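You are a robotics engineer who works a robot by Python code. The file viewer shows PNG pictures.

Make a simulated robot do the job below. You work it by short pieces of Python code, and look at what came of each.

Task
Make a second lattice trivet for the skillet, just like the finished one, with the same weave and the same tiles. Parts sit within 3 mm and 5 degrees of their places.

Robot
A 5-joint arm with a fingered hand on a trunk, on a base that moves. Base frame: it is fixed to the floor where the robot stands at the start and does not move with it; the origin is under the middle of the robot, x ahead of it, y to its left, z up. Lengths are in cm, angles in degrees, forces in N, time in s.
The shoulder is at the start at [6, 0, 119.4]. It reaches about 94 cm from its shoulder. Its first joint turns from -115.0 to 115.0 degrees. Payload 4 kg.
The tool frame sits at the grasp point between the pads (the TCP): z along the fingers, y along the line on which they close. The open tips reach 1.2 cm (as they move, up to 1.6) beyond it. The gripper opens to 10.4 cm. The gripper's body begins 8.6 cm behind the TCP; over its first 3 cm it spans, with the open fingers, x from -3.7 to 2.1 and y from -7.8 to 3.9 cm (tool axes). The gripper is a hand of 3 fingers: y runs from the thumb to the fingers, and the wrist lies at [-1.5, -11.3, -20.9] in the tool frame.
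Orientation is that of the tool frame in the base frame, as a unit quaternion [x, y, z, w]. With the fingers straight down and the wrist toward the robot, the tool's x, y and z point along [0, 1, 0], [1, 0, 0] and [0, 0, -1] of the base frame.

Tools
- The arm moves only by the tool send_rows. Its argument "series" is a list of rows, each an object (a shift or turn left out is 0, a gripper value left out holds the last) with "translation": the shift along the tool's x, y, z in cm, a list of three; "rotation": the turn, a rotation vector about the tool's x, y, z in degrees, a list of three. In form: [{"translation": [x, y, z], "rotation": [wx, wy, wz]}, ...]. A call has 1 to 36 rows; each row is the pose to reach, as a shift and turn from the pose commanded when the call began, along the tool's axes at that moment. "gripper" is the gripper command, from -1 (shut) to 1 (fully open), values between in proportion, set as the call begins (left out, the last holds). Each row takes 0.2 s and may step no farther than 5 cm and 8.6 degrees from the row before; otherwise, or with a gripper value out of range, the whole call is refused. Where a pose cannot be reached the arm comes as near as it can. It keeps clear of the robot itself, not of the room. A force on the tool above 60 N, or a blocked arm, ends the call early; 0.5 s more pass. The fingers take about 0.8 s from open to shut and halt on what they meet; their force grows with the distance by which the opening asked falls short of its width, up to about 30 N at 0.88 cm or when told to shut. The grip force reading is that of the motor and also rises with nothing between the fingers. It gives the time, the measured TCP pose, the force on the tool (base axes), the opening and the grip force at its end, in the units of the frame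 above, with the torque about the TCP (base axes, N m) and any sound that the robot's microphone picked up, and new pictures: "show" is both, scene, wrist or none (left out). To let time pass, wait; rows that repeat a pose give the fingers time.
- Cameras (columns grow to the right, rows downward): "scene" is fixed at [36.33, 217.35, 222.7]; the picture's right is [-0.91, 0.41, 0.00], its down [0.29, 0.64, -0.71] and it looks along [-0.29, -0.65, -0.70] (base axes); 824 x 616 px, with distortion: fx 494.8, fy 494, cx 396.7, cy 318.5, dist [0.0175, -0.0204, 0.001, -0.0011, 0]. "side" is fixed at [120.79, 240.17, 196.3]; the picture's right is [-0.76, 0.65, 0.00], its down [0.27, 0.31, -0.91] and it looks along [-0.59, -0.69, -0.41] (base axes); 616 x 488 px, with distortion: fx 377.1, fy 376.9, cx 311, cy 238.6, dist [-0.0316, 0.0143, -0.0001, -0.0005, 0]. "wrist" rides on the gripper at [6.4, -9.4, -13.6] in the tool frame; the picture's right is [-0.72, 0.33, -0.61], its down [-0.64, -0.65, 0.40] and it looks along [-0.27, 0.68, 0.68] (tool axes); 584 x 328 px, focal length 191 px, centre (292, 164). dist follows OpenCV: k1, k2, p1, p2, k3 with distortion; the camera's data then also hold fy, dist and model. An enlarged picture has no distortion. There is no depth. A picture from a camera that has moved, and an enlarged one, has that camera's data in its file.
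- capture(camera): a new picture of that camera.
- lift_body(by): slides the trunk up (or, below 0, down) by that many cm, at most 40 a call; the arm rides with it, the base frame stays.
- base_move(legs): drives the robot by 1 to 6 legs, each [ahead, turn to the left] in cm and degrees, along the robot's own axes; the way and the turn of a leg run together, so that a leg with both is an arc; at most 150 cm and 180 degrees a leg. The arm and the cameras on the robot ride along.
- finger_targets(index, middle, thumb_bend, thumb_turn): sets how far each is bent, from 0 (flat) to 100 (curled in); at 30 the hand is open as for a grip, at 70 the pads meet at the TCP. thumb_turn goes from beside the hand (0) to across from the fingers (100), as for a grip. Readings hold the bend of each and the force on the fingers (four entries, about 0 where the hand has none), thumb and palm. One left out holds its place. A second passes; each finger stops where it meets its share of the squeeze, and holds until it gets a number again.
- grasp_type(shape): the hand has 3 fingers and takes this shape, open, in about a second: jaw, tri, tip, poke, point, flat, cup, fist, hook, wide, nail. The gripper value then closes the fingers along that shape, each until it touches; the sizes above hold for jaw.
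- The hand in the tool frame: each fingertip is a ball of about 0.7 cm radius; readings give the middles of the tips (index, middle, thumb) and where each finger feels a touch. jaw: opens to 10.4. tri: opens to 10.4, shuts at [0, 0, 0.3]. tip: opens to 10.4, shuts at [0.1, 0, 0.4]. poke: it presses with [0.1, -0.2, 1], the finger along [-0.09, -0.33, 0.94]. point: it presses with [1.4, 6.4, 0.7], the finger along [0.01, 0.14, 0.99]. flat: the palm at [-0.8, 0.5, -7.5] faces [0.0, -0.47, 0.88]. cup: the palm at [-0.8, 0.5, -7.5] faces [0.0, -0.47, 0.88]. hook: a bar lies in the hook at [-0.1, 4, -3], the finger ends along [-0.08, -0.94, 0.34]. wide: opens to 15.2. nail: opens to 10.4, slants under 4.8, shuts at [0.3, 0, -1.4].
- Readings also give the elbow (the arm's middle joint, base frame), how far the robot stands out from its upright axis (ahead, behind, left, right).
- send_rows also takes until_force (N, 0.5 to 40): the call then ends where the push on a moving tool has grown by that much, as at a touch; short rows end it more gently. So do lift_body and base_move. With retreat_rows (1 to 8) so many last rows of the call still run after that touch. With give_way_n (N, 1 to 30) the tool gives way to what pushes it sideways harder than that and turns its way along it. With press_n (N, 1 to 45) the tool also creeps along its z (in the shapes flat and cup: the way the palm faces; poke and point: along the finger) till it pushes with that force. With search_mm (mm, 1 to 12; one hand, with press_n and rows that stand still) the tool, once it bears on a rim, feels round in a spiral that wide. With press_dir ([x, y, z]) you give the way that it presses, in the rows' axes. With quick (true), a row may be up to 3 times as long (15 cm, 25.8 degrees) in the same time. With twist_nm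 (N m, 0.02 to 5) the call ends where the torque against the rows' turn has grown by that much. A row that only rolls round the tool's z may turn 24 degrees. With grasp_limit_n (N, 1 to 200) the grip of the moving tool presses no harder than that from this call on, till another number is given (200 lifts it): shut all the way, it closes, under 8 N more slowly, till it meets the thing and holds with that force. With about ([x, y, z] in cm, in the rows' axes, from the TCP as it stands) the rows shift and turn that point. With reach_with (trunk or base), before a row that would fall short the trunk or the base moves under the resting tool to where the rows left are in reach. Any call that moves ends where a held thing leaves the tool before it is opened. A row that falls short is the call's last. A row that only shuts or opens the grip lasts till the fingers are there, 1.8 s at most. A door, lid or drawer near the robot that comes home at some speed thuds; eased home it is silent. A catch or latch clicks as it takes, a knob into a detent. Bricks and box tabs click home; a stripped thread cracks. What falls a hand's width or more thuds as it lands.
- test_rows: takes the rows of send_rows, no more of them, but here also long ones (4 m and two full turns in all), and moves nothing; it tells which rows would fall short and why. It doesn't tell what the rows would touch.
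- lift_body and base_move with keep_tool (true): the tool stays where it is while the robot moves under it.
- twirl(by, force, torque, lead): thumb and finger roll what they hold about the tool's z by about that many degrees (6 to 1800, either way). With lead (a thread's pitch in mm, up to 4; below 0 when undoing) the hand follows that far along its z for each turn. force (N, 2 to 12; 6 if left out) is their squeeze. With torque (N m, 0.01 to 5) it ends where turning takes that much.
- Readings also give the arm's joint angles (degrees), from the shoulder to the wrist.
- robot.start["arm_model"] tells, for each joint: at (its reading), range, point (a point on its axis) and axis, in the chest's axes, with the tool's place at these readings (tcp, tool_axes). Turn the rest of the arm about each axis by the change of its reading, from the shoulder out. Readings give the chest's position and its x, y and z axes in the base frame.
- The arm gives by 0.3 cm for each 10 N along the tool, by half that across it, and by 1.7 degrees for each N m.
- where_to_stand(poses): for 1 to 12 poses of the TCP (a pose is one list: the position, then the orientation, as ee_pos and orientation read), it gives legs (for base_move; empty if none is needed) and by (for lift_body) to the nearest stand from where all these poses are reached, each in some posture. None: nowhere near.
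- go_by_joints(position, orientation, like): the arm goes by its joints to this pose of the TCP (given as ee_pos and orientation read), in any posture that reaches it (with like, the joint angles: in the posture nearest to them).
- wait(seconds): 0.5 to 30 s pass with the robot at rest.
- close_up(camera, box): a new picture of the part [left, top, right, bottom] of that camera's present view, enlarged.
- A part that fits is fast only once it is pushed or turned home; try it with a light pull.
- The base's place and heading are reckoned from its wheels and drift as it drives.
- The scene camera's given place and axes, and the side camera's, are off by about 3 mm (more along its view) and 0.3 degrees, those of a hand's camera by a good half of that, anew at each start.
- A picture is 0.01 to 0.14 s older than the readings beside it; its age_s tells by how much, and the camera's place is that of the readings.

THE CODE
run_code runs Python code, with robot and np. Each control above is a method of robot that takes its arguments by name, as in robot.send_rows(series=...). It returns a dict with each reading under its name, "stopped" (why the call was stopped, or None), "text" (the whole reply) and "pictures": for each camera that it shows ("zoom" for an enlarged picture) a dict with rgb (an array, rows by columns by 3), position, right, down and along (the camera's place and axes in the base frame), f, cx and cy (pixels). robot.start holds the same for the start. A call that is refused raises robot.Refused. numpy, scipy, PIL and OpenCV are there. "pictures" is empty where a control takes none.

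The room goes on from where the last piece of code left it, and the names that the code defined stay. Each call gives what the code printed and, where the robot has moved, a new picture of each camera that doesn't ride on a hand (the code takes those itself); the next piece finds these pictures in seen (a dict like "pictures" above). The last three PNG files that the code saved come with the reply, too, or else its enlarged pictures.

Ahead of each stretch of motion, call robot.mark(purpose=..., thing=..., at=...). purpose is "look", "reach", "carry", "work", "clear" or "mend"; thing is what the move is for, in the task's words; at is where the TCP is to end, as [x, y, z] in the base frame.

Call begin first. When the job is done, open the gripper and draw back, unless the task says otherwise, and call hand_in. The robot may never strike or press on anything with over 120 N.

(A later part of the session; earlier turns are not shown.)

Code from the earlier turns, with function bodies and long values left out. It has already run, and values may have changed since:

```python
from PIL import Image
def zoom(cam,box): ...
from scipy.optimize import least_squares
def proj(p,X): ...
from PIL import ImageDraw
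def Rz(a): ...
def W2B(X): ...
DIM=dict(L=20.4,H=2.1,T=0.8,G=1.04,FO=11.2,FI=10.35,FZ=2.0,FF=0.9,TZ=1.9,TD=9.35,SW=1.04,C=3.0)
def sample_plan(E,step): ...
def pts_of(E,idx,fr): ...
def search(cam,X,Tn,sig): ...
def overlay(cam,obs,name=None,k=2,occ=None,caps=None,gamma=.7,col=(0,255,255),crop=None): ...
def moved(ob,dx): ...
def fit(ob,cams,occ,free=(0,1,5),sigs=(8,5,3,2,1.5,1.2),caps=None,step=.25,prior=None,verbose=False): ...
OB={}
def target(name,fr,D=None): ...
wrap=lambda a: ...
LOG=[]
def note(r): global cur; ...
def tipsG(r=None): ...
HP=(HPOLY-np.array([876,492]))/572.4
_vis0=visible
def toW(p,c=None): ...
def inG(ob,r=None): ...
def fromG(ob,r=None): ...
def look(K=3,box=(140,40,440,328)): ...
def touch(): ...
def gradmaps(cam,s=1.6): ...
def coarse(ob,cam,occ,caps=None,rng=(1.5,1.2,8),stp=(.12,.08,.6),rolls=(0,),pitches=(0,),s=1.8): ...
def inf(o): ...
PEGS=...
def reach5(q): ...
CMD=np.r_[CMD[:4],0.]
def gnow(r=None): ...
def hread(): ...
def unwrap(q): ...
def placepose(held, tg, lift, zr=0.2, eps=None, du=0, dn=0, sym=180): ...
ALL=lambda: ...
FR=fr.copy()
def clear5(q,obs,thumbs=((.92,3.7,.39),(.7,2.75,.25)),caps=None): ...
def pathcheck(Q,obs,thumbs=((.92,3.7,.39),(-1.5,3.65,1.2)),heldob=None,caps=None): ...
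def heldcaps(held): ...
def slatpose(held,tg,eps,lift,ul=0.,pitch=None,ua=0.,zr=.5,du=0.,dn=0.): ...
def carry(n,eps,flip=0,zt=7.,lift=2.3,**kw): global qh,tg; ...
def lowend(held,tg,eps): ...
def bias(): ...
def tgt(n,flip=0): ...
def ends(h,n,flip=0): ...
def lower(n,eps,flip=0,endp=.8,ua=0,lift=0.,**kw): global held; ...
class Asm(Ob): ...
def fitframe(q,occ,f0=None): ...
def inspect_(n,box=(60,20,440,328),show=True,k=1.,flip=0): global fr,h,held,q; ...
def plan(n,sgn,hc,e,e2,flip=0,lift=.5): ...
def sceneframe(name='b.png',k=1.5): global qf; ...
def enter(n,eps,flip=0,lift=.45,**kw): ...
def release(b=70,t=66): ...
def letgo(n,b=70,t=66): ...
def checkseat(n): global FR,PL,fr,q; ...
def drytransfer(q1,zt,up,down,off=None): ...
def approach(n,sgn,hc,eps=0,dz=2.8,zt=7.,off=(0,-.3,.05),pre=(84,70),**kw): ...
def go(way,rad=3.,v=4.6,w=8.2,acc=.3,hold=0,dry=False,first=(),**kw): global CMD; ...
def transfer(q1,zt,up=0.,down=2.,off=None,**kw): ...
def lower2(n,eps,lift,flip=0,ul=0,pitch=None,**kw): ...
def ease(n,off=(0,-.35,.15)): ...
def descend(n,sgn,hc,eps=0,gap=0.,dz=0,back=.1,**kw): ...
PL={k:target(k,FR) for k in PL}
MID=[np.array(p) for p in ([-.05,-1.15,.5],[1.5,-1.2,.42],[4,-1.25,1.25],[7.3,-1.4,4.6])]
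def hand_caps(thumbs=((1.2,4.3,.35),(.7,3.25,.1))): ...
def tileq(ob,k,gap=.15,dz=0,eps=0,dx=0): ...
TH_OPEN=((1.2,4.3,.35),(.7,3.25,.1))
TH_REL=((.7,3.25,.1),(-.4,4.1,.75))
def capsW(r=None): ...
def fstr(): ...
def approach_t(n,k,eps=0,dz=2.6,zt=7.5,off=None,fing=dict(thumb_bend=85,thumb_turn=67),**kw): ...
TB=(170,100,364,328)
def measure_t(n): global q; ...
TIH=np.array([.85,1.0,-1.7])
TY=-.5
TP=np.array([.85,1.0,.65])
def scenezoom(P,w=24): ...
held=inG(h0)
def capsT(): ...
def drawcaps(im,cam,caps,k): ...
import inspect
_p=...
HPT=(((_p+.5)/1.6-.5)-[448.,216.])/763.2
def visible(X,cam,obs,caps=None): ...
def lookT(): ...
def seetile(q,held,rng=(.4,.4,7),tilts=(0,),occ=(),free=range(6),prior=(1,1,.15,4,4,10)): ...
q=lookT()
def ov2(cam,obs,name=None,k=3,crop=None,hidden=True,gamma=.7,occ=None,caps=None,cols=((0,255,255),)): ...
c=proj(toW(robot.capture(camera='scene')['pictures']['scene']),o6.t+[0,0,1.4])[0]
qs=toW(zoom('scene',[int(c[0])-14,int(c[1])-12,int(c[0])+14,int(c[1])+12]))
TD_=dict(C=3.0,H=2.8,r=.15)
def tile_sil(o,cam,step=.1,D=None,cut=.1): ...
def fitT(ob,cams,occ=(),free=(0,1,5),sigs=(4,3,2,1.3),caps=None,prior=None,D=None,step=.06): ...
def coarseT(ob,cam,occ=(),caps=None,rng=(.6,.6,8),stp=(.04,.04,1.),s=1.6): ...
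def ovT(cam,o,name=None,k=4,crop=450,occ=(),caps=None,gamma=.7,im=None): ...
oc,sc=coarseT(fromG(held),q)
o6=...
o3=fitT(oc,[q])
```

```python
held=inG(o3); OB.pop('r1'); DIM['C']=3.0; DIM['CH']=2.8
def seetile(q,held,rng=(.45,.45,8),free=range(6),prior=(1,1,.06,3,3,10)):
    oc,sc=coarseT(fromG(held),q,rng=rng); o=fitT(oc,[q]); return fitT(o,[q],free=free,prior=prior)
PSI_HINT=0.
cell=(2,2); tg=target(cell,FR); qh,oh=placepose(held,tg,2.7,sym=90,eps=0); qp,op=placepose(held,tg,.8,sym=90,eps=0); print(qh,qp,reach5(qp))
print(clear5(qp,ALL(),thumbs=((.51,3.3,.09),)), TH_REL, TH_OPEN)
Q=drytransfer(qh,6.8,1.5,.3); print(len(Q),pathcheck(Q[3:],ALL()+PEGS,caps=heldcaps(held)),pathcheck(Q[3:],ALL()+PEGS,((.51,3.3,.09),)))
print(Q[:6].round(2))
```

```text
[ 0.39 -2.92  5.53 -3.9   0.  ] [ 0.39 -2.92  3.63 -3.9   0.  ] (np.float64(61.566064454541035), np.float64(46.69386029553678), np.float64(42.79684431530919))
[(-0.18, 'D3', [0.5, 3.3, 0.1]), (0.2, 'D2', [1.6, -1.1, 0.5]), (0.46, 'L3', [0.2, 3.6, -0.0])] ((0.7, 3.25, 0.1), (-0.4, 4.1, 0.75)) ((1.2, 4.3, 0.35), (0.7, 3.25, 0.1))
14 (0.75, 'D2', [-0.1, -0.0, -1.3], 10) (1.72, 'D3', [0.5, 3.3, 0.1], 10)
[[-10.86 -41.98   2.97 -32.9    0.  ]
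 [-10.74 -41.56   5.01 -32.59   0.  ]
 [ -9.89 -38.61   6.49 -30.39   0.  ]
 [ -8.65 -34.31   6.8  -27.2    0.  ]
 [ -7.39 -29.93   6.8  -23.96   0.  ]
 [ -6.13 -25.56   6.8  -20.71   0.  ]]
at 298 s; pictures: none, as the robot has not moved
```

```python
def mkt(p,n,q): robot.mark(purpose=p,thing={'r':'red','b':'blue','w':'white'}[n[0]]+' tile',at=[float(x) for x in W2B(np.array(q[:3]))])
mkt('carry','r1',qp); transfer(qh,6.8,up=1.5,down=.3,hold=1); print(fstr())
def seeboth():
    global q,qw,held,FR
    q=lookT(); o=seetile(q,held); print('held',inG(o),inf(o),o.info['edges']); ovT(q,o,'a.png',k=3,crop=400)
    qw=look(3,(60,20,440,328)); f=fitframe(qw,[o]); print('frame',f,inf(f)); overlay(qw,[Asm(f,list(PL))],'b.png',k=1.2,occ=[Asm(f,list(PL)),o],caps=capsW())
    return inG(o),f
h2,f2=seeboth()
```

```text
t 301.5 G [ 0.42 -2.86  5.56] ypr [-3.97 -0.14  0.26] F [0.9, -0.8, -0.3] fing [0.0, 9.4, 0.1, 0.1, 9.4, 0.0] stop None | off [ 0.03  0.06  0.03 -0.07]
301.5 [100.0, 74.0, 86.0, 78.0] i [2.97 0.54 4.89] m [ 0.17 -1.08  0.41] t [0.65 3.34 0.05] F [0.0, 9.4, 0.1, 0.1, 9.4, 0.0]
held r1 t=[ 1.07  1.25 -1.9 ] ypr=[ 1.66 -1.58  4.08] n 110/110 inl 0.91 med 0.17 {1: (8, 0.14), 2: (5, -0.07), 5: (42, 0.06), 7: (11, 0.01), 9: (22, 0.26), 11: (22, 0.06)}
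frame frame t=[-0.43 -0.02  0.05] ypr=[-1.28  0.05 -0.1 ] n 4404/4710 inl 0.79 med 0.56
at 301 s; pictures: scene, side, a.png, b.png
```

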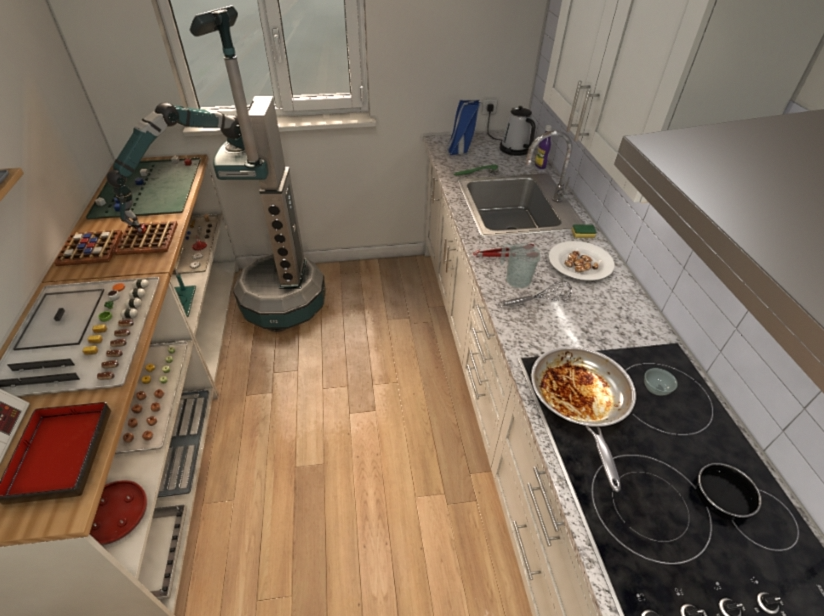

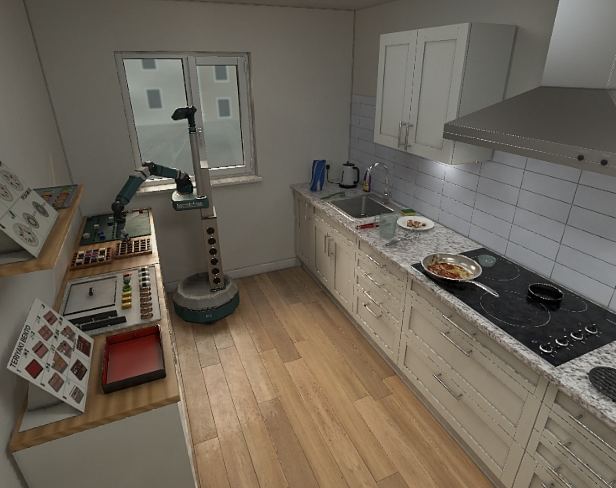

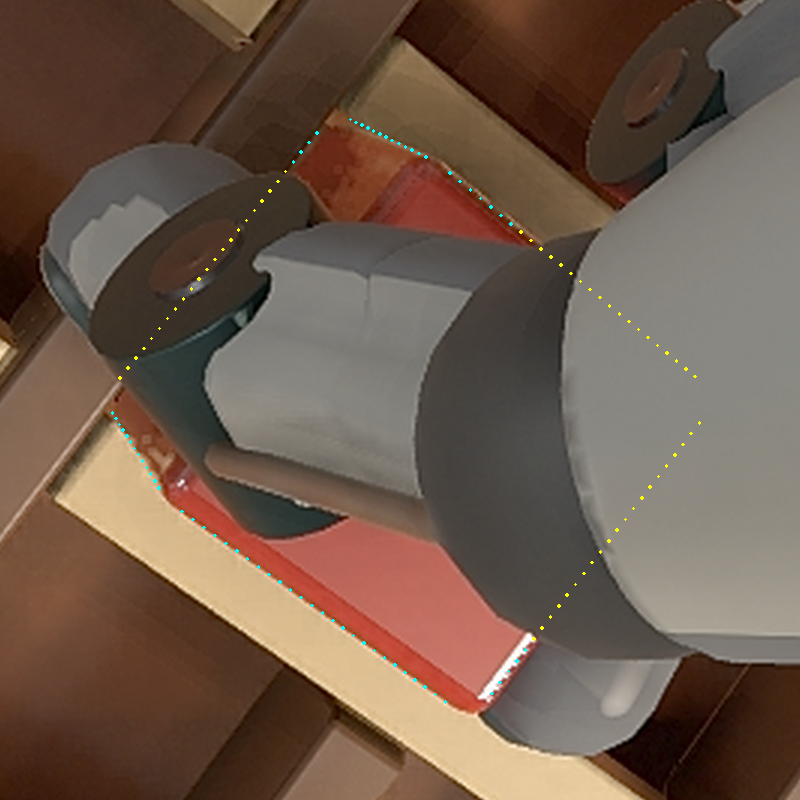

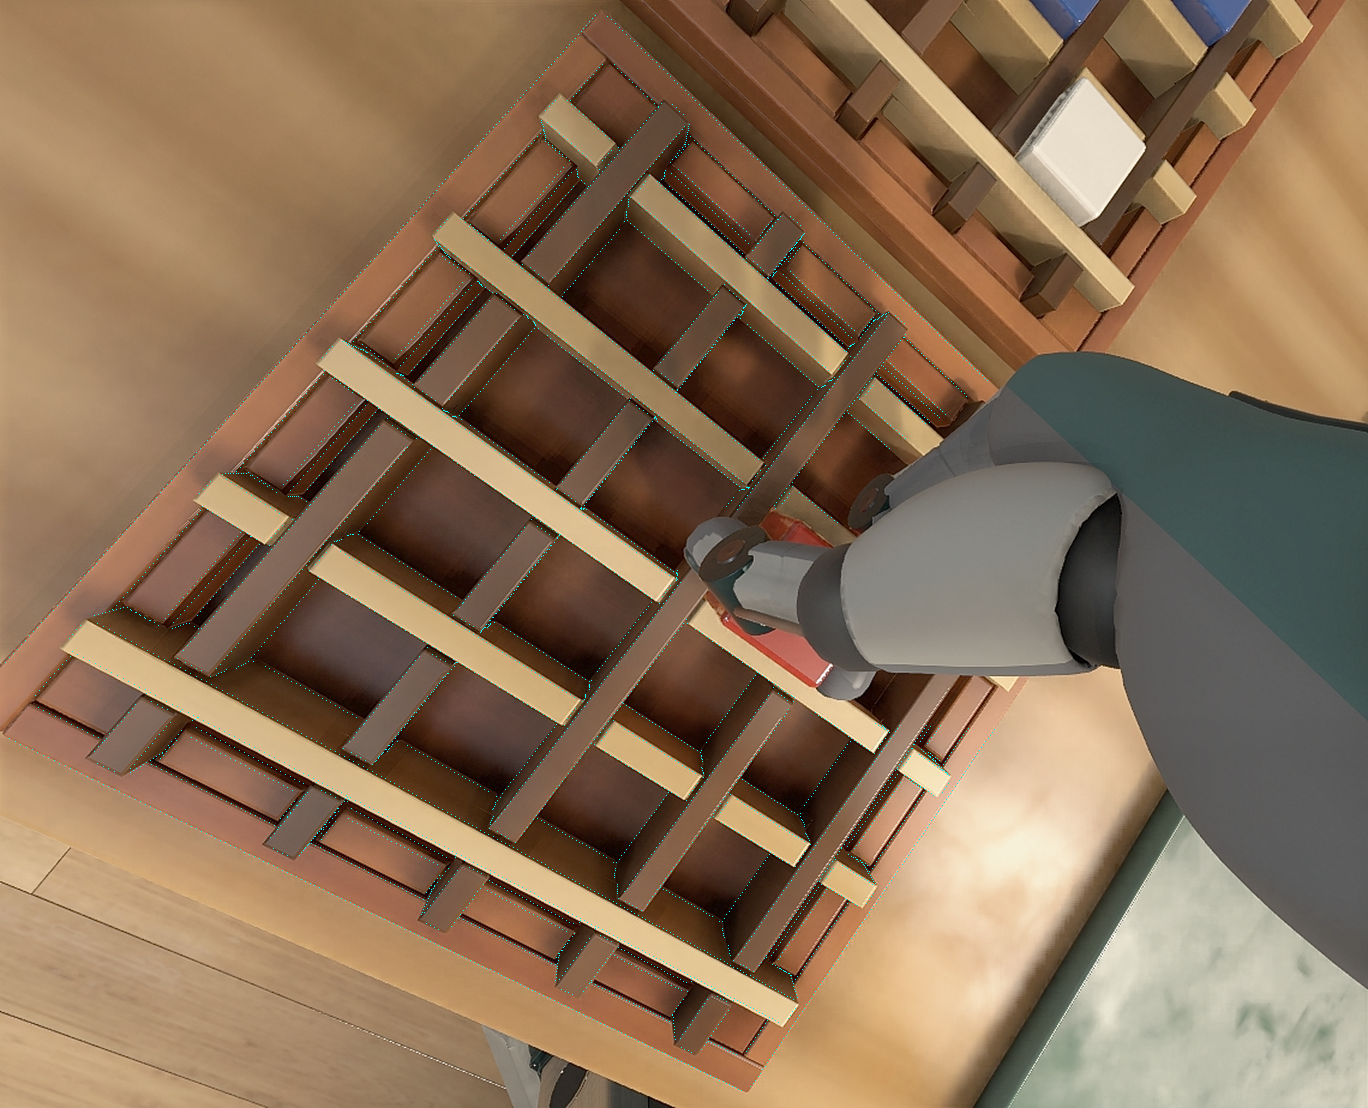

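```python
held=h2; FR=f2; tg=target(cell,FR)
def thumbnow(): return (tuple(tipsG()[2]),)
for lf in (1.2,1.1,1.0):
    qp,op=placepose(held,tg,lf,zr=.5,sym=90); print(lf,qp.round(2),op,clear5(qp,ALL(),thumbs=thumbnow()))
qa,oa=placepose(held,tg,2.25,zr=.3,sym=90); print(qa.round(2),oa,tg)
```

```text
1.2 [ 0.48 -3.15  4.33 -3.04 -3.95] r1 t=[ 1.51 -2.05  2.32] ypr=[-1.37  1.27  1.34] [(0.28, 'D3', [0.7, 3.3, 0.0]), (0.87, 'D2', [1.6, -1.1, 0.5]), (0.87, 'L3', [0.3, 3.7, -0.1])]
1.1 [ 0.48 -3.15  4.23 -3.04 -3.95] r1 t=[ 1.51 -2.05  2.22] ypr=[-1.37  1.27  1.34] [(0.18, 'D3', [0.7, 3.3, 0.0]), (0.77, 'D2', [1.6, -1.1, 0.5]), (0.81, 'L3', [0.3, 3.7, -0.1])]
1.0 [ 0.48 -3.15  4.13 -3.04 -3.95] r1 t=[ 1.51 -2.05  2.12] ypr=[-1.37  1.27  1.34] [(0.08, 'D3', [0.7, 3.3, 0.0]), (0.67, 'D2', [1.6, -1.1, 0.5]), (0.76, 'L3', [0.3, 3.7, -0.1])]
[ 0.49 -3.15  5.38 -3.04 -3.95] r1 t=[ 1.52 -2.05  3.37] ypr=[-1.37  1.27  1.34] c22 t=[ 1.53 -2.06  1.05] ypr=[-1.28  0.05 -0.1 ]
at 301 s; pictures: none, as the robot has not moved
```

```python
mkt('carry','r1',qp)
go([qa,qp],rad=.2,v=.55,w=3,acc=.3,until_force=3.,hold=1); print(fstr(),cur.get('touch'))
q=lookT(); o=seetile(q,held); print('held',inG(o),'W',o,inf(o),o.info['edges']); ovT(q,o,'a.png',k=3,crop=400)
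print(touch() if callable(touch) else '')
```

```text
t 303.8 G [ 0.5  -3.02  4.26] ypr [-3.15  2.57 -2.57] F [-0.1, -0.2, 1.3] fing [0.1, 11.4, 0.0, 0.0, 10.0, 0.0] stop stopped in row 9: the force on the tool changed by as much as was asked; the commanded pose now lies on the row's line, as far along as the tool got | off [0. 0. 0. 0.]
303.8 [100.0, 75.0, 86.0, 78.0] i [2.97 0.54 4.89] m [ 0.15 -1.02  0.54] t [0.65 3.34 0.05] F [0.1, 11.4, 0.0, 0.0, 10.0, 0.0] [None, [-0.53, 1.79, -0.88], [2.6, 0.1, -1.07]]
held r1 t=[ 1.1   1.12 -1.85] ypr=[ 1.72 -2.63  0.53] W r1 t=[ 1.57 -2.05  2.31] ypr=[-1.31  0.21 -2.22] n 107/110 inl 0.84 med 0.20 {1: (8, 0.19), 2: (5, -0.25), 5: (42, 0.09), 7: (11, -0.11), 9: (21, 0.12), 11: (20, 0.1)}
[None, array([ 1.96, -0.53, -0.37]), array([0.72, 2.6 , 0.79])]
at 304 s; pictures: scene, side, a.png
```

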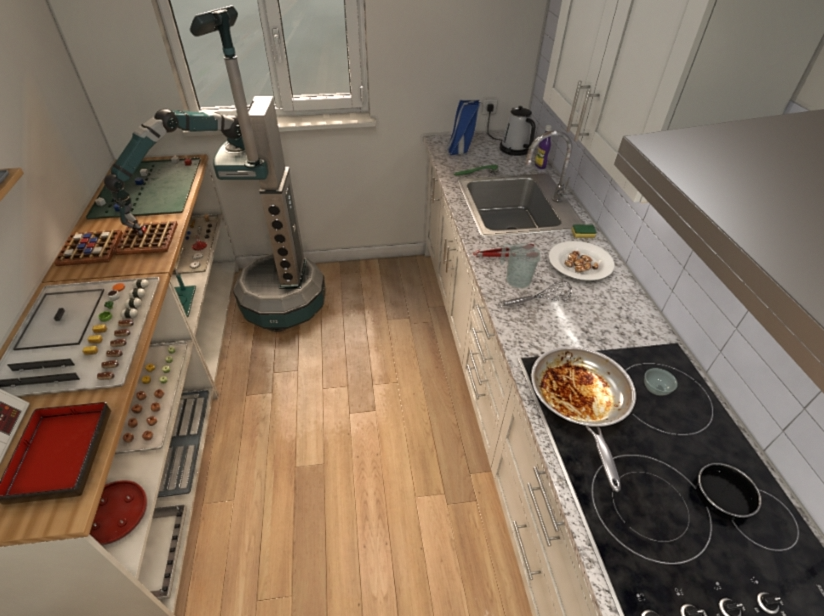

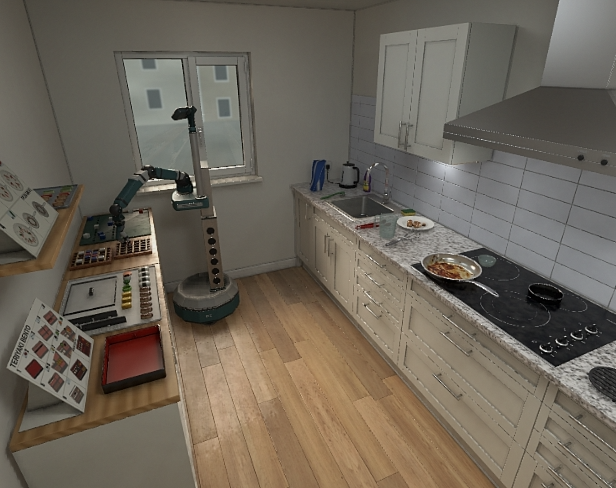

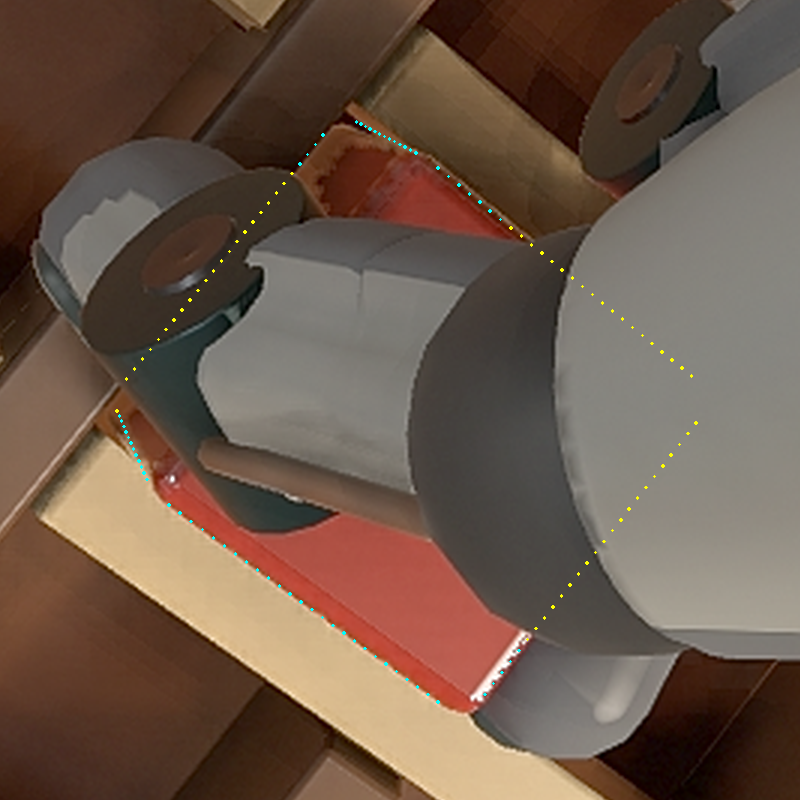

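```python
print(MID)
def sz(P,cam='scene',w=16,h=12):
    c=proj(toW(robot.capture(camera=cam)['pictures'][cam]),np.array(P,float))[0]; return toW(zoom(cam,[int(c[0])-w,int(c[1])-h,int(c[0])+w,int(c[1])+h]))
qs=sz(o.t+[0,0,1.4]); a=Image.fromarray((255*(qs['rgb']/255.)**.7).astype(np.uint8)); a.save('a.png')
qs2=sz(o.t+[0,0,1.4],'side',14,10); Image.fromarray((255*(qs2['rgb']/255.)**.7).astype(np.uint8)).save('b.png')
```

```text
[array([ 0.12, -1.01,  0.65]), array([ 1.65, -1.1 ,  0.5 ]), array([ 4.05, -1.2 ,  1.28]), array([ 7.3, -1.4,  4.6])]
at 304 s; pictures: a.png, b.png
```

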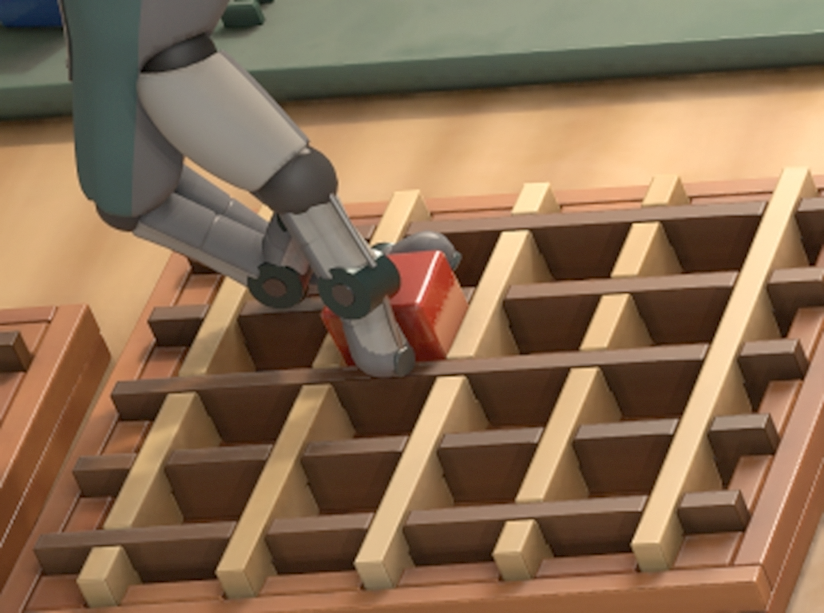

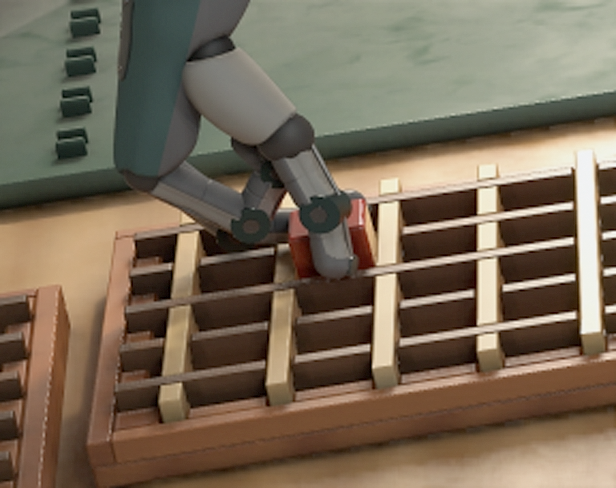

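```python
g,Rg=gnow()
for nm,cam,fn in (('scene',sz(g+Rg@[2.5,0,1],'scene',13,10),'a.png'),('side',sz(g+Rg@[2.5,0,1],'side',9,7),'b.png')):
    k=1.6; im=Image.fromarray((255*(cam['rgb']/255.)**.55).astype(np.uint8)); im=im.resize((int(im.width*k),int(im.height*k)),Image.LANCZOS); d=ImageDraw.Draw(im)
    for P,c in [(m,(255,255,0)) for m in MID]+[(np.array([3.4,.95,1.5]),(0,255,255)),(tipsG()[2],(255,0,255)),(tipsG()[1],(255,0,255)),(tipsG()[0],(255,0,255))]:
        u=(proj(cam,g+Rg@P)[0]+.5)*k; d.ellipse([u[0]-4,u[1]-4,u[0]+4,u[1]+4],outline=c)
    ovT(cam,o,fn,k=k,crop=0,im=im)
for l in LOG[-3:]: print(l['t'],l['touch'],l['finger forces'],l['ft_force'],l.get('ft_torque'))
```

```text
298.3 [None, [-0.37, 1.57, -1.0], [2.57, -0.14, -1.03]] [0.1, 10.1, 0.0, 0.1, 11.5, 0.0] [0.3, 1.2, 4.1] [-0.06, -0.07, 0.01]
301.5 [None, [-0.33, 1.74, -1.12], [2.72, -0.02, -0.99]] [0.0, 9.4, 0.1, 0.1, 9.4, 0.0] [0.9, -0.8, -0.3] [0.0, 0.02, 0.02]
303.8 [None, [-0.53, 1.79, -0.88], [2.6, 0.1, -1.07]] [0.1, 11.4, 0.0, 0.0, 10.0, 0.0] [-0.1, -0.2, 1.3] [-0.04, -0.07, 0.01]
at 304 s; pictures: a.png, b.png
```

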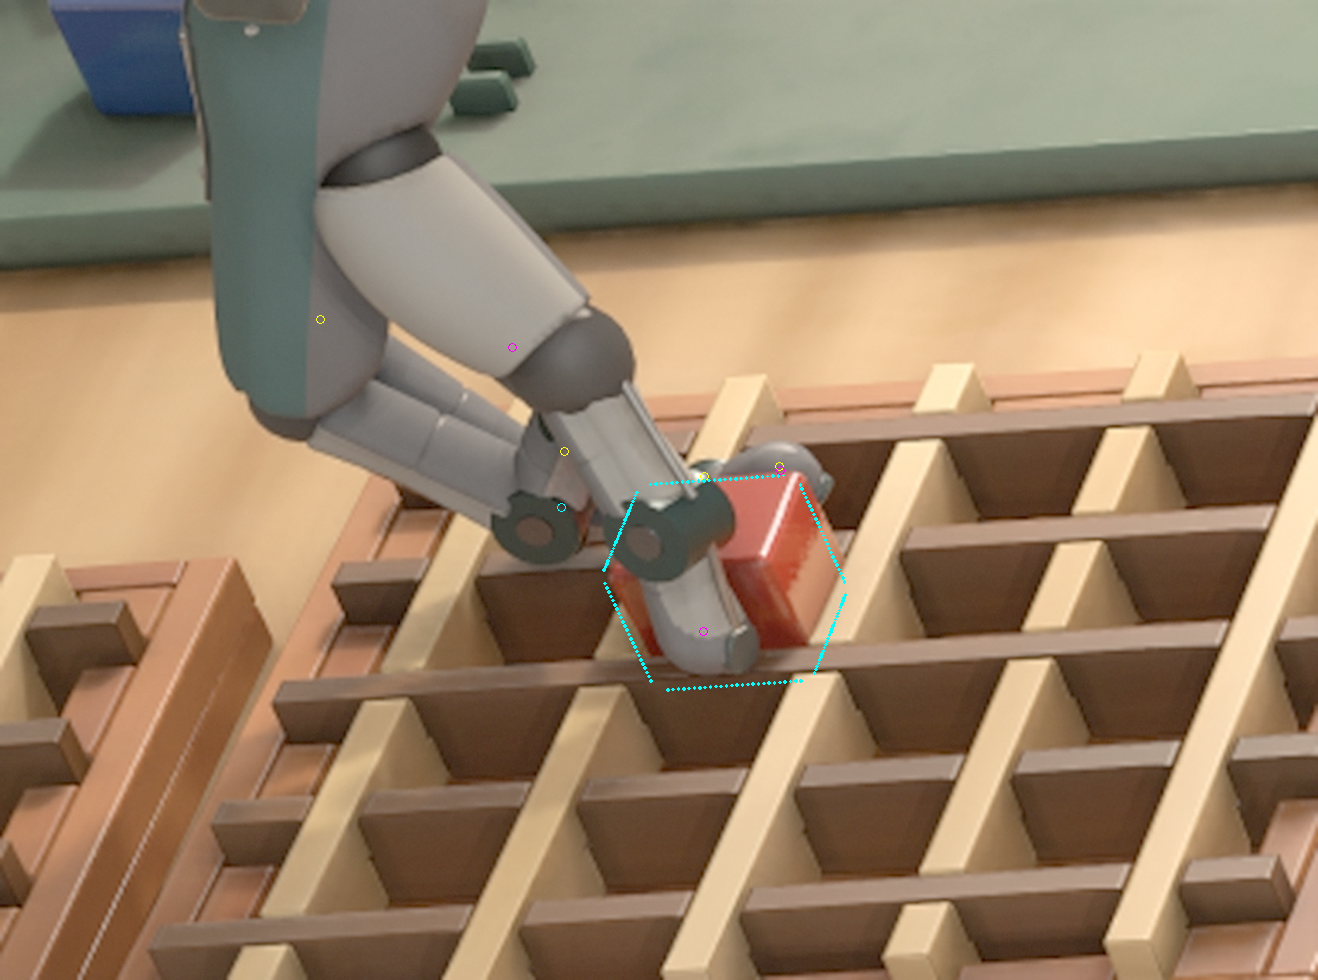

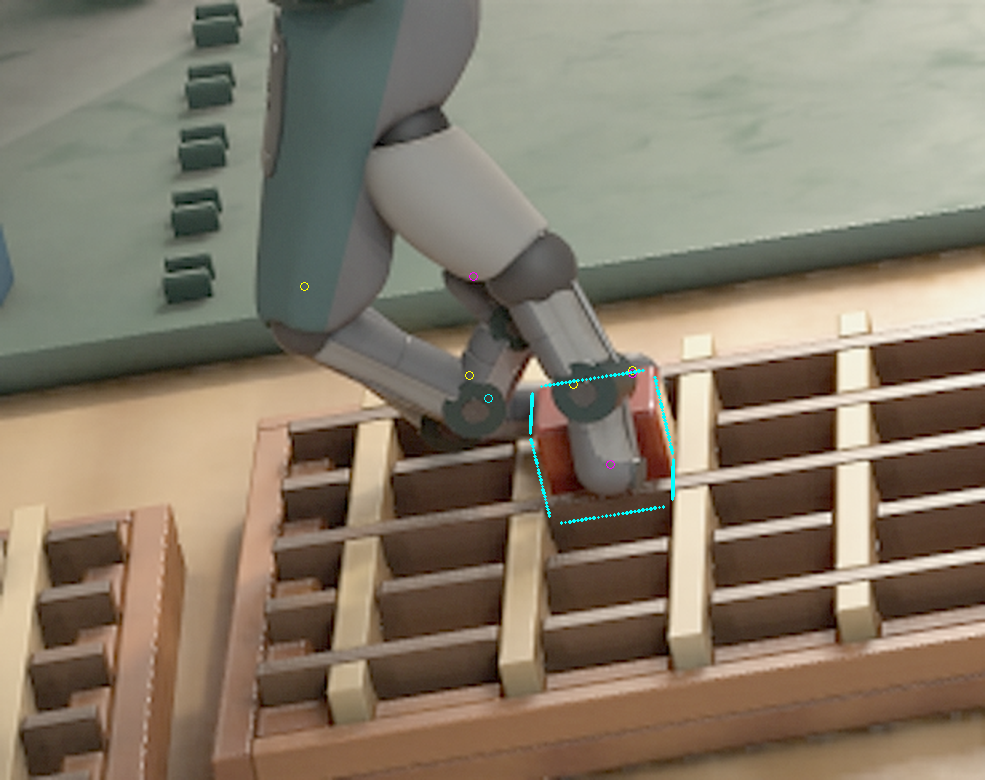

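```python
MID=[np.array([.12,-1.03,.55]),np.array([1.9,-1.15,-.05]),np.array([4.55,-1.25,-.2]),np.array([8.,-1.4,3.6])]
def hand_caps(thumbs=((1.2,4.3,.35),(.7,3.25,.1))):
    C=[(MID[0],MID[1],.74),(MID[1],MID[2],.8),(MID[2],MID[2]+[.01,0,0],.87),(MID[2],MID[3],.9),([3.8,.95,1.15],[7.9,1.25,3.7],.9),([3.8,.95,1.15],[2.2,.85,3.3],.85),([2.2,.85,3.3],[2.95,.9,5.1],.75),
       ([7.3,0,5.5],[3.8,-1,14],2.4),([3.55,-1.5,15],[3.55,-1.5,23.5],4.4),([.7,6.7,17.3],[.7,6.7,18.3],1.6)]
    for t in thumbs:
        t=np.array(t); mcp=np.array([1.2+.25*(t[0]-1),1.5+.5*(t[1]-3),5.5]); ip=t+(mcp-t)*.4+[-.55,.25,0]
        C+=[(t,ip,.72),(ip,mcp,.95),(mcp,[3.6,0,9],1.5),(t+[-.35,.35,-.12],t+[-.45,.3,.3],.55)]
    return [(np.array(a,float),np.array(b,float),r) for a,b,r in C]
print(clear5(CMD,ALL(),thumbnow()))
mkt('clear','r1',CMD); note(robot.finger_targets(thumb_bend=61,thumb_turn=61)); print(fstr(),cur['ft_force'],cur.get('sound'),touch())
print(cur['text'][-400:])
qs=sz(o.t+[0,0,1.]); ovT(qs,target(cell,FR),'a.png',k=1.2,crop=0)
q=lookT(); ovT(q,target(cell,FR),'b.png',k=2.4,crop=0)
```

```text
[(-0.12, 'D2', [4.6, -1.2, -0.2]), (0.08, 'L2', [3.4, -1.2, -0.1]), (0.24, 'D3', [0.7, 3.3, 0.0])]
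305.0 [100.0, 75.0, 36.0, 65.0] i [2.97 0.54 4.89] m [ 0.15 -1.02  0.54] t [-1.15  5.    1.4 ] F [0.0, 1.0, 0.0, 0.0, 0.1, 0.1] [-0.7, -0.9, 0.3] None [None, array([ 1.73, -0.48, -0.55]), None]
, -0.52], [5.0, -1.76, -0.43]]
touch: [-, [-0.48, 1.71, -0.6], -]
joint angles: [-49.9, 61.0, 0.0, 63.4, 0.0, 59.3, 45.8]
elbow: [42.37, -22.79, 132.45]
trunk travel left (down, up): [-70.7, 28.3]
robot x, y, heading: [8.48, -35.18, -22.6]
stands out: [52.2, 28.6, 57.4, 32.6]
chest position: [8.8, -35.18, 119.3]
chest axes: [[0.9234, -0.3838, 0.0], [0.3838, 0.9234, -0.0002], [0.0001, 0.0001, 1.0]]
at 305 s; pictures: scene, side, a.png, b.png
```

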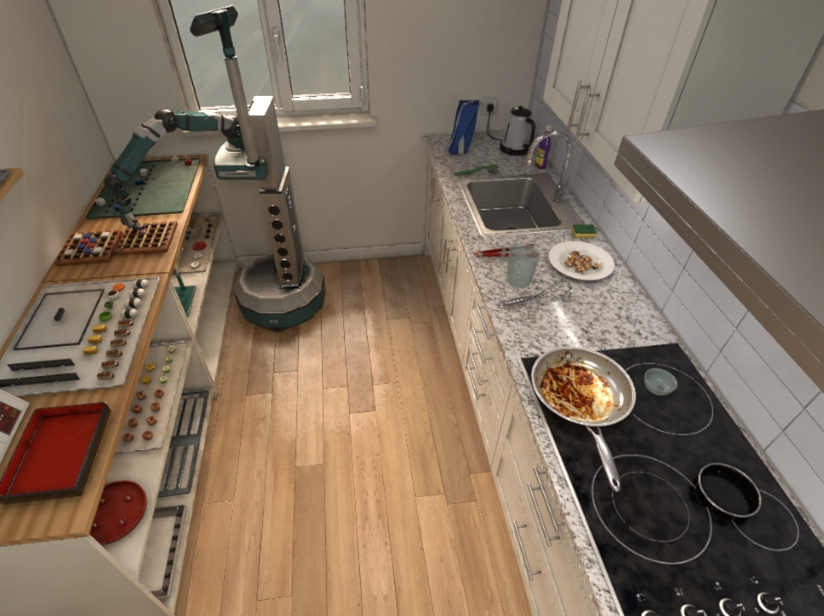

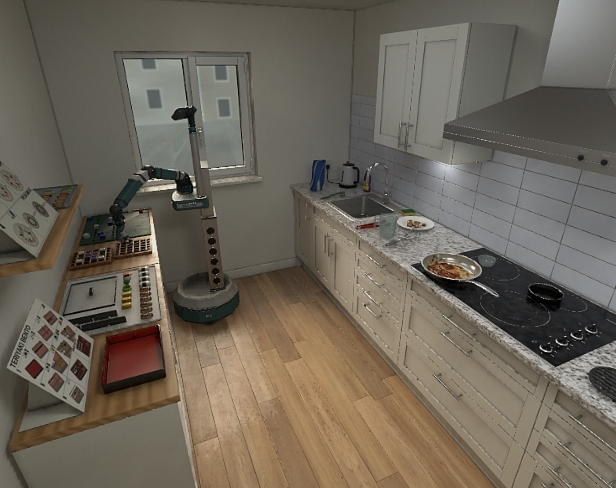

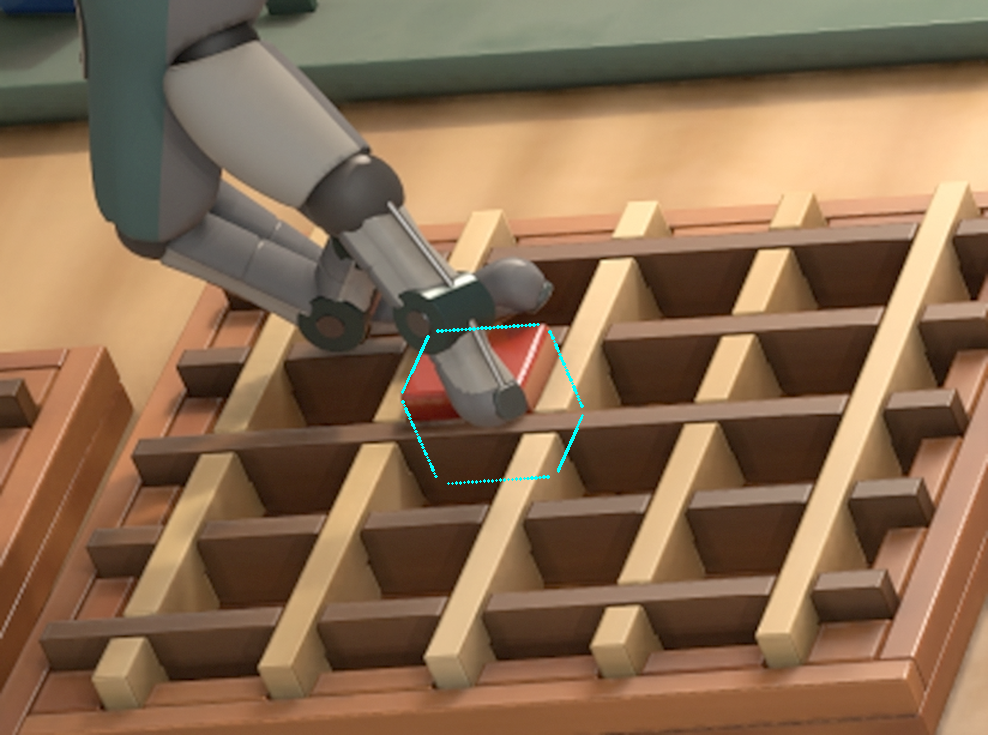

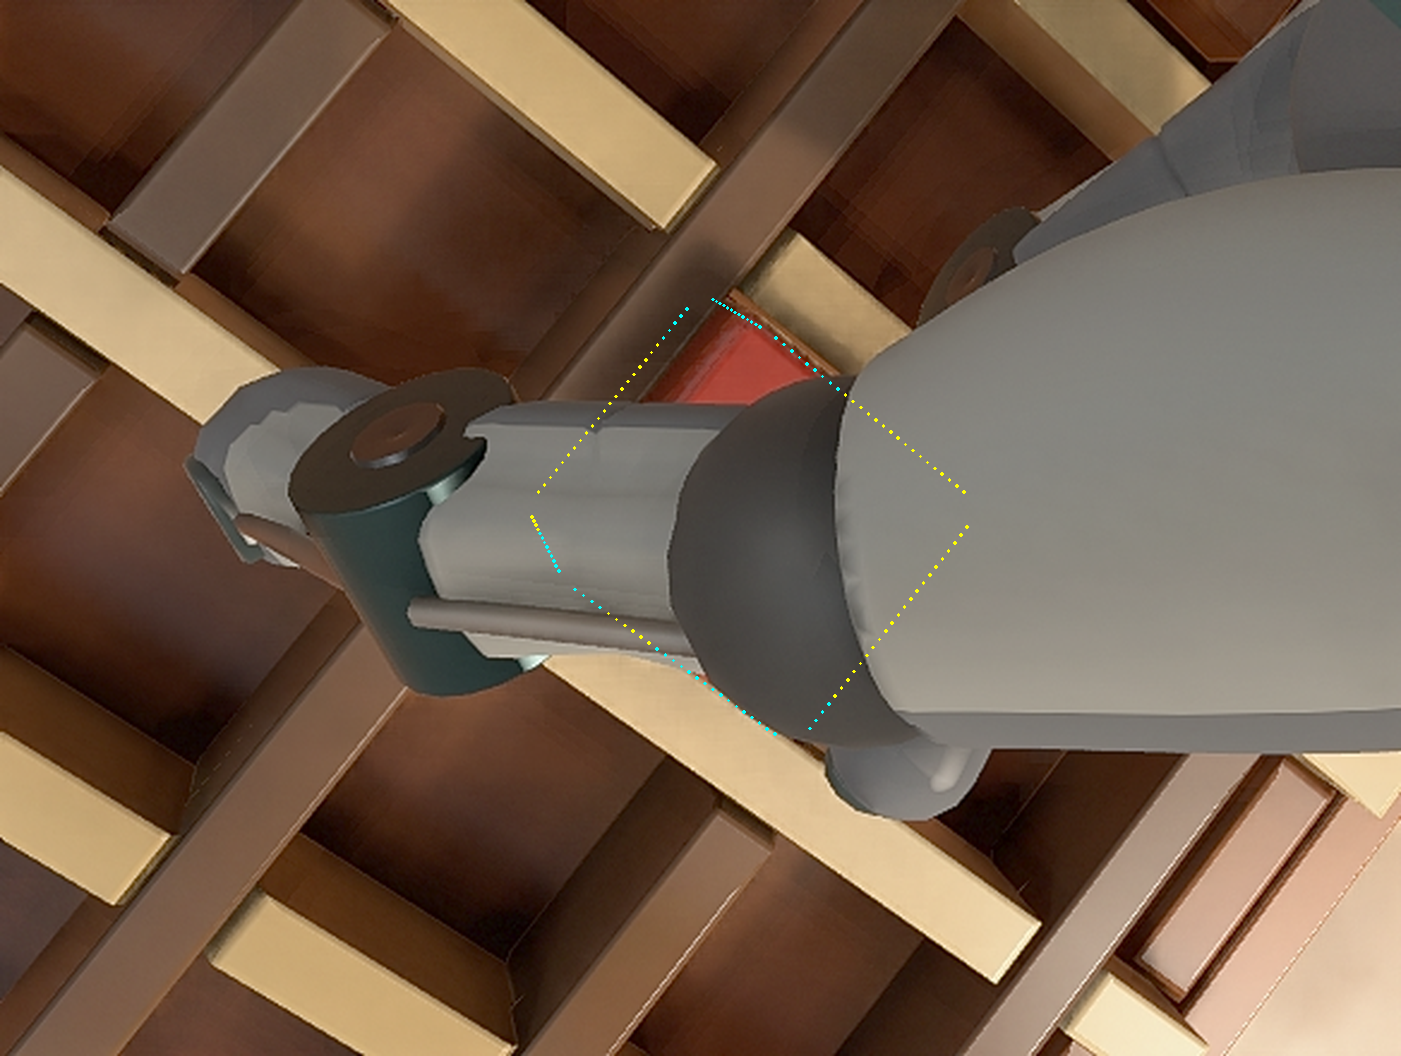

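```python
PL[cell]=target(cell,FR); print(list(PL)); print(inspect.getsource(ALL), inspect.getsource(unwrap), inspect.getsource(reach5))
print(TP,TIH,TY,TB)
TIH=np.array([.95,1.15,-2.1]); TY=2.0
THP=((.5,3.94,.24),(.5,3.3,.1))
RIMS=[o for o in PEGS if 'rim' in o.name.lower()]; print([o.name for o in PEGS])
for n in OB:
    for k in range(4):
        for eps in range(0,18):
            qq=tileq(OB[n],k,eps=eps); rr=reach5(qq)
            if rr[0]<69.4: break
        obs=[o for o in ALL() if o.name!=n]+PEGS
        print(n,k,'eps',eps,qq.round(1),'r %.1f roll %.0f'%(rr[0],wrap(rr[1])),clear5(qq,obs,THP)[:2])
```

```text
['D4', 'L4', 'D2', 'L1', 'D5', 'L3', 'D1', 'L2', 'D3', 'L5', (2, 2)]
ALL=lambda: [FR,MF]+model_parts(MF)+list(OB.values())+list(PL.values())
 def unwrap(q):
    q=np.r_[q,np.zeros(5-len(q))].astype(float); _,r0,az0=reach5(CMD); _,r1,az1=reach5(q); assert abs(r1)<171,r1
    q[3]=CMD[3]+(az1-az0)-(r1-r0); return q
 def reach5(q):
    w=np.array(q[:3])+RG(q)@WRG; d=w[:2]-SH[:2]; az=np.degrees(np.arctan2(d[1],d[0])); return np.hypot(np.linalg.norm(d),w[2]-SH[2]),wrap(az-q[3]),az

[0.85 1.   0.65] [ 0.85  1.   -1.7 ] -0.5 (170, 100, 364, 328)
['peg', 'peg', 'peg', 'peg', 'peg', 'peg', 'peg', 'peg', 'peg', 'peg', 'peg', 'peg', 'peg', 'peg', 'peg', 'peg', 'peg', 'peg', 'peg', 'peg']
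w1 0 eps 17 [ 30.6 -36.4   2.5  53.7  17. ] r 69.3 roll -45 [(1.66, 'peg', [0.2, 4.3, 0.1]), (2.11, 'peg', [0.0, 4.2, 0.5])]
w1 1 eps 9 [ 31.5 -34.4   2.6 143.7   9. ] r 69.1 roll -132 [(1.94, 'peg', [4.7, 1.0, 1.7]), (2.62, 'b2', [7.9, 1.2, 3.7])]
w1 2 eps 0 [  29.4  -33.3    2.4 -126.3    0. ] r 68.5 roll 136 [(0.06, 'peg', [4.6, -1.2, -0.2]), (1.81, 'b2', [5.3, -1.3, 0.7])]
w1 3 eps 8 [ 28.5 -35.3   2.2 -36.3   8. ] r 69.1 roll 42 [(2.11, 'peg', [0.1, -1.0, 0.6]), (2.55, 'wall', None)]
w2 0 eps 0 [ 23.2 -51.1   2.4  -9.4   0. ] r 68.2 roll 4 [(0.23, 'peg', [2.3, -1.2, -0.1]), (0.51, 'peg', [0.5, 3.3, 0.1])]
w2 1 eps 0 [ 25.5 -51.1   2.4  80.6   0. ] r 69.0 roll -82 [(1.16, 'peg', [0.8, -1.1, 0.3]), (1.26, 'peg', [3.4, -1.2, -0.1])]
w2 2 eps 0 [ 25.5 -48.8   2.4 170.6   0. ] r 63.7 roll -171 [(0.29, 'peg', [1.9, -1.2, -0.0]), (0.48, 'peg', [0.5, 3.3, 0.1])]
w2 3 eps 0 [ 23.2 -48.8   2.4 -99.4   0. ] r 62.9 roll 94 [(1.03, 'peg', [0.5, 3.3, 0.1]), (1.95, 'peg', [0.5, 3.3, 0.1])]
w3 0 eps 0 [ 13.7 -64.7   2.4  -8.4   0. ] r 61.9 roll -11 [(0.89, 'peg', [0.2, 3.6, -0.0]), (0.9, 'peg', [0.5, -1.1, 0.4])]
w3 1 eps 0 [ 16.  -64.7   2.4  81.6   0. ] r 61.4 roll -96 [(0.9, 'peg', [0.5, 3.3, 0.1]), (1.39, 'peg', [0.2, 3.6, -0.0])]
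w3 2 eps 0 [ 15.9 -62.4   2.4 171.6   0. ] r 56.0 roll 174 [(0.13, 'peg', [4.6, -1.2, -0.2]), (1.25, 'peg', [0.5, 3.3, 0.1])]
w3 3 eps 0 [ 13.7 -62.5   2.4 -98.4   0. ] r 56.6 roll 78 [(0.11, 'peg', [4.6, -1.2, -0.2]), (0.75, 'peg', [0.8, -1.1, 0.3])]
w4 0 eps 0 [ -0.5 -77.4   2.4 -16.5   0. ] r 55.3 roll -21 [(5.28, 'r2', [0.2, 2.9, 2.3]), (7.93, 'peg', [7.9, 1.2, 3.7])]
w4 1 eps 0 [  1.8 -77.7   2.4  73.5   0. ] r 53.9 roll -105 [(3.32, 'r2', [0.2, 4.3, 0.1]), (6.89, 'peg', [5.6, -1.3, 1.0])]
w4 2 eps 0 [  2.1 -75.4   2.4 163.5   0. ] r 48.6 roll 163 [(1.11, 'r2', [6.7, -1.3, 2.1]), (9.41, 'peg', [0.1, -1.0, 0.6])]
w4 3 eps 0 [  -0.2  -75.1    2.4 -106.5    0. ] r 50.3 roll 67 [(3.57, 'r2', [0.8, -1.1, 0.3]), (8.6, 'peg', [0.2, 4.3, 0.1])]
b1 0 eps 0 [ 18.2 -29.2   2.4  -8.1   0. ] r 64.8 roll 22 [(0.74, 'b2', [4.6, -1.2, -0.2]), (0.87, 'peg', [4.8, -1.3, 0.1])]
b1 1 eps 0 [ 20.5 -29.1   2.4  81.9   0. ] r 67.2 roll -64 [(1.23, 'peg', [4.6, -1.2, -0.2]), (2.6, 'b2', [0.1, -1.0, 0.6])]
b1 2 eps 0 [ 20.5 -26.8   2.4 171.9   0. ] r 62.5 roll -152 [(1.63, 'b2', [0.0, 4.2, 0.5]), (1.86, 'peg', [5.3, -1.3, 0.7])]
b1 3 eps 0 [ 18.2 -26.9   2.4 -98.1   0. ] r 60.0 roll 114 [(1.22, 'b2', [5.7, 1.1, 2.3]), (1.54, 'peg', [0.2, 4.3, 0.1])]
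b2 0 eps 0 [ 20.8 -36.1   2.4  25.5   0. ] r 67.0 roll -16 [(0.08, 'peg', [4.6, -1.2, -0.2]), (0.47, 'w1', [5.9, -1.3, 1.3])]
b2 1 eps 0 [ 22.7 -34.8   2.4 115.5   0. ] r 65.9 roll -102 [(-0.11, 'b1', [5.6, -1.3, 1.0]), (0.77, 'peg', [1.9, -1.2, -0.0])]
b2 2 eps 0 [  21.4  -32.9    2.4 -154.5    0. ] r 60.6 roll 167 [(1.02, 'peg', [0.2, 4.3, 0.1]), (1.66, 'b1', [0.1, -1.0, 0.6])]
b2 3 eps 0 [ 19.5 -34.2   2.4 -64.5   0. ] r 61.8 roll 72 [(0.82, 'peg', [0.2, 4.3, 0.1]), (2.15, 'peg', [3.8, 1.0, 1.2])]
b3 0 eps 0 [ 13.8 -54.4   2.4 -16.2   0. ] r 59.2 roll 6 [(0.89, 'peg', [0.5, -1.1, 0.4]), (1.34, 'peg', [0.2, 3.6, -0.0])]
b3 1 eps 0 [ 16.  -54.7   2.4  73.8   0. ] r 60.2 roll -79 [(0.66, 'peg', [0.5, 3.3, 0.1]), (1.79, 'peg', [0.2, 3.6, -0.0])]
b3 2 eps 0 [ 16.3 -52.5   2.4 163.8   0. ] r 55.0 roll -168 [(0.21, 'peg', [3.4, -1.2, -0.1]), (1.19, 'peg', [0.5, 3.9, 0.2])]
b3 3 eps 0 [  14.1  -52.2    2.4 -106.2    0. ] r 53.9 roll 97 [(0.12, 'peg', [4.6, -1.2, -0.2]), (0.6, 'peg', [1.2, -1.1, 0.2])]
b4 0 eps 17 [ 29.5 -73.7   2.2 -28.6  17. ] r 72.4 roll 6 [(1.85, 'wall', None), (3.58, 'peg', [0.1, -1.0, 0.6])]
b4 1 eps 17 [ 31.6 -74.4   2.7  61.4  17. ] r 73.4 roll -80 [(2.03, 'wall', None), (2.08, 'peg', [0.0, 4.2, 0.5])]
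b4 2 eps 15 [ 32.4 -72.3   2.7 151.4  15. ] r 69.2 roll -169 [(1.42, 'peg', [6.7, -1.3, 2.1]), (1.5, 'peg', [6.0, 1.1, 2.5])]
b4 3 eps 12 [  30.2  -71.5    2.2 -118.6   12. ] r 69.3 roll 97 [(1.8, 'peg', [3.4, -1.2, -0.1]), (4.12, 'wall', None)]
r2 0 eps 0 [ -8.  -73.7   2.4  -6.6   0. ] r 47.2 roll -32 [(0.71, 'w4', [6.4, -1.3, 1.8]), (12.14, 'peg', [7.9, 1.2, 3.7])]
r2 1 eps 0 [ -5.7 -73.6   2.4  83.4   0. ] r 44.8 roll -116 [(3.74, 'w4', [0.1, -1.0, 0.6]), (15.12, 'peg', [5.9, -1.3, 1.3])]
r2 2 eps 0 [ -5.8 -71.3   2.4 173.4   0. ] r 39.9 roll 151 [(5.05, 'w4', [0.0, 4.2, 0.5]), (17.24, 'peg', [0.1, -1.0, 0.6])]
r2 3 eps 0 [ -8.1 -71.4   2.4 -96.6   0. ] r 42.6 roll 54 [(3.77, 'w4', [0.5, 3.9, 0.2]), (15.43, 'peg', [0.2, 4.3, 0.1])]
at 305 s; pictures: none, as the robot has not moved
```

```python
THO=((-1.9,4.8,1.7),(-1.15,5.,1.4))
def hover_t(n,k,eps=0,off=(0,-.25,.2),zt=6.6,dx=-3.2,dz=2.6):
    global GK
    GK=(n,k,eps); qq=tileq(OB[n],k,dz=dz,eps=eps,dx=dx); Q=drytransfer(qq,zt,1.3,.2,off); w=pathcheck(Q[3:],ALL()+PEGS,THO); print(len(Q),'rows, least room',w,'start',Q[:4].round(2).tolist()); assert w[0]>.45
    mkt('reach',n,tileq(OB[n],k,eps=eps)); transfer(qq,zt,up=1.3,down=.2,off=off); print(fstr())
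    note(robot.finger_targets(thumb_bend=83,thumb_turn=66)); print(fstr(),(hread()-CMD)[:4].round(2))
def measure_t(n):
    global q
    q=look(3,(150,100,364,328)); occ=[o for k,o in OB.items() if k!=n]+PEGS
    oc,sc=coarseT(OB[n],q,occ,capsW(),rng=(.7,.7,6),stp=(.06,.06,1.)); o=fitT(oc,[q],occ,caps=capsW())
    print('was',OB[n].t.round(2),round(OB[n].yaw(),2),'now',o.t.round(2),round(o.yaw(),2),inf(o),o.info['sd'].round(2),o.info['edges'])
    ovT(q,o,'a.png',k=3,crop=420,occ=occ,caps=capsW()); return o
hover_t('b1',1); o=measure_t('b1')
sceneframe('b.png')
```

```text
17 rows, least room (1.99, 'b1', [0.1, -1.0, 0.6], 13) start [[0.49, -3.27, 4.46, -3.09, -3.95], [0.49, -3.27, 5.18, -3.09, -3.95], [1.03, -3.87, 6.32, -0.86, -3.85], [2.38, -5.37, 6.57, 4.77, -3.59]]
t 308.8 G [ 20.84 -26.09   4.98] ypr [81.77  0.03 -0.11] F [-0.5, -0.1, -0.3] fing [0.0, 0.0, 0.0, 0.0, 0.1, 0.1] stop None | off [-0.1  -0.13 -0.02 -0.11]
308.8 [100.0, 75.0, 33.0, 65.0] i [2.97 0.54 4.89] m [ 0.15 -1.02  0.54] t [-2.69  5.39  2.81] F [0.0, 0.0, 0.0, 0.0, 0.1, 0.1]
310.1 [100.0, 75.0, 79.0, 69.0] i [2.97 0.54 4.89] m [ 0.15 -1.02  0.54] t [-0.87  4.43  0.93] F [0.1, 0.1, 0.1, 0.1, 0.0, 0.0] [-0.11 -0.1  -0.01 -0.06]
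was [ 19.33 -28.     0.3 ] -6.12 now [ 19.32 -27.74   0.3 ] -6.93 n 90/90 inl 0.99 med 0.15 [0.01 0.01 0.4 ] {8: (22, -0.38), 1: (42, 0.03), 4: (1, 0.82), 7: (25, -0.54)}
scene frame [-0.44 -0.11  0.05] -1.46 n 2268/2396 inl 0.73 med 0.65
at 310 s; pictures: scene, side, a.png, b.png
```

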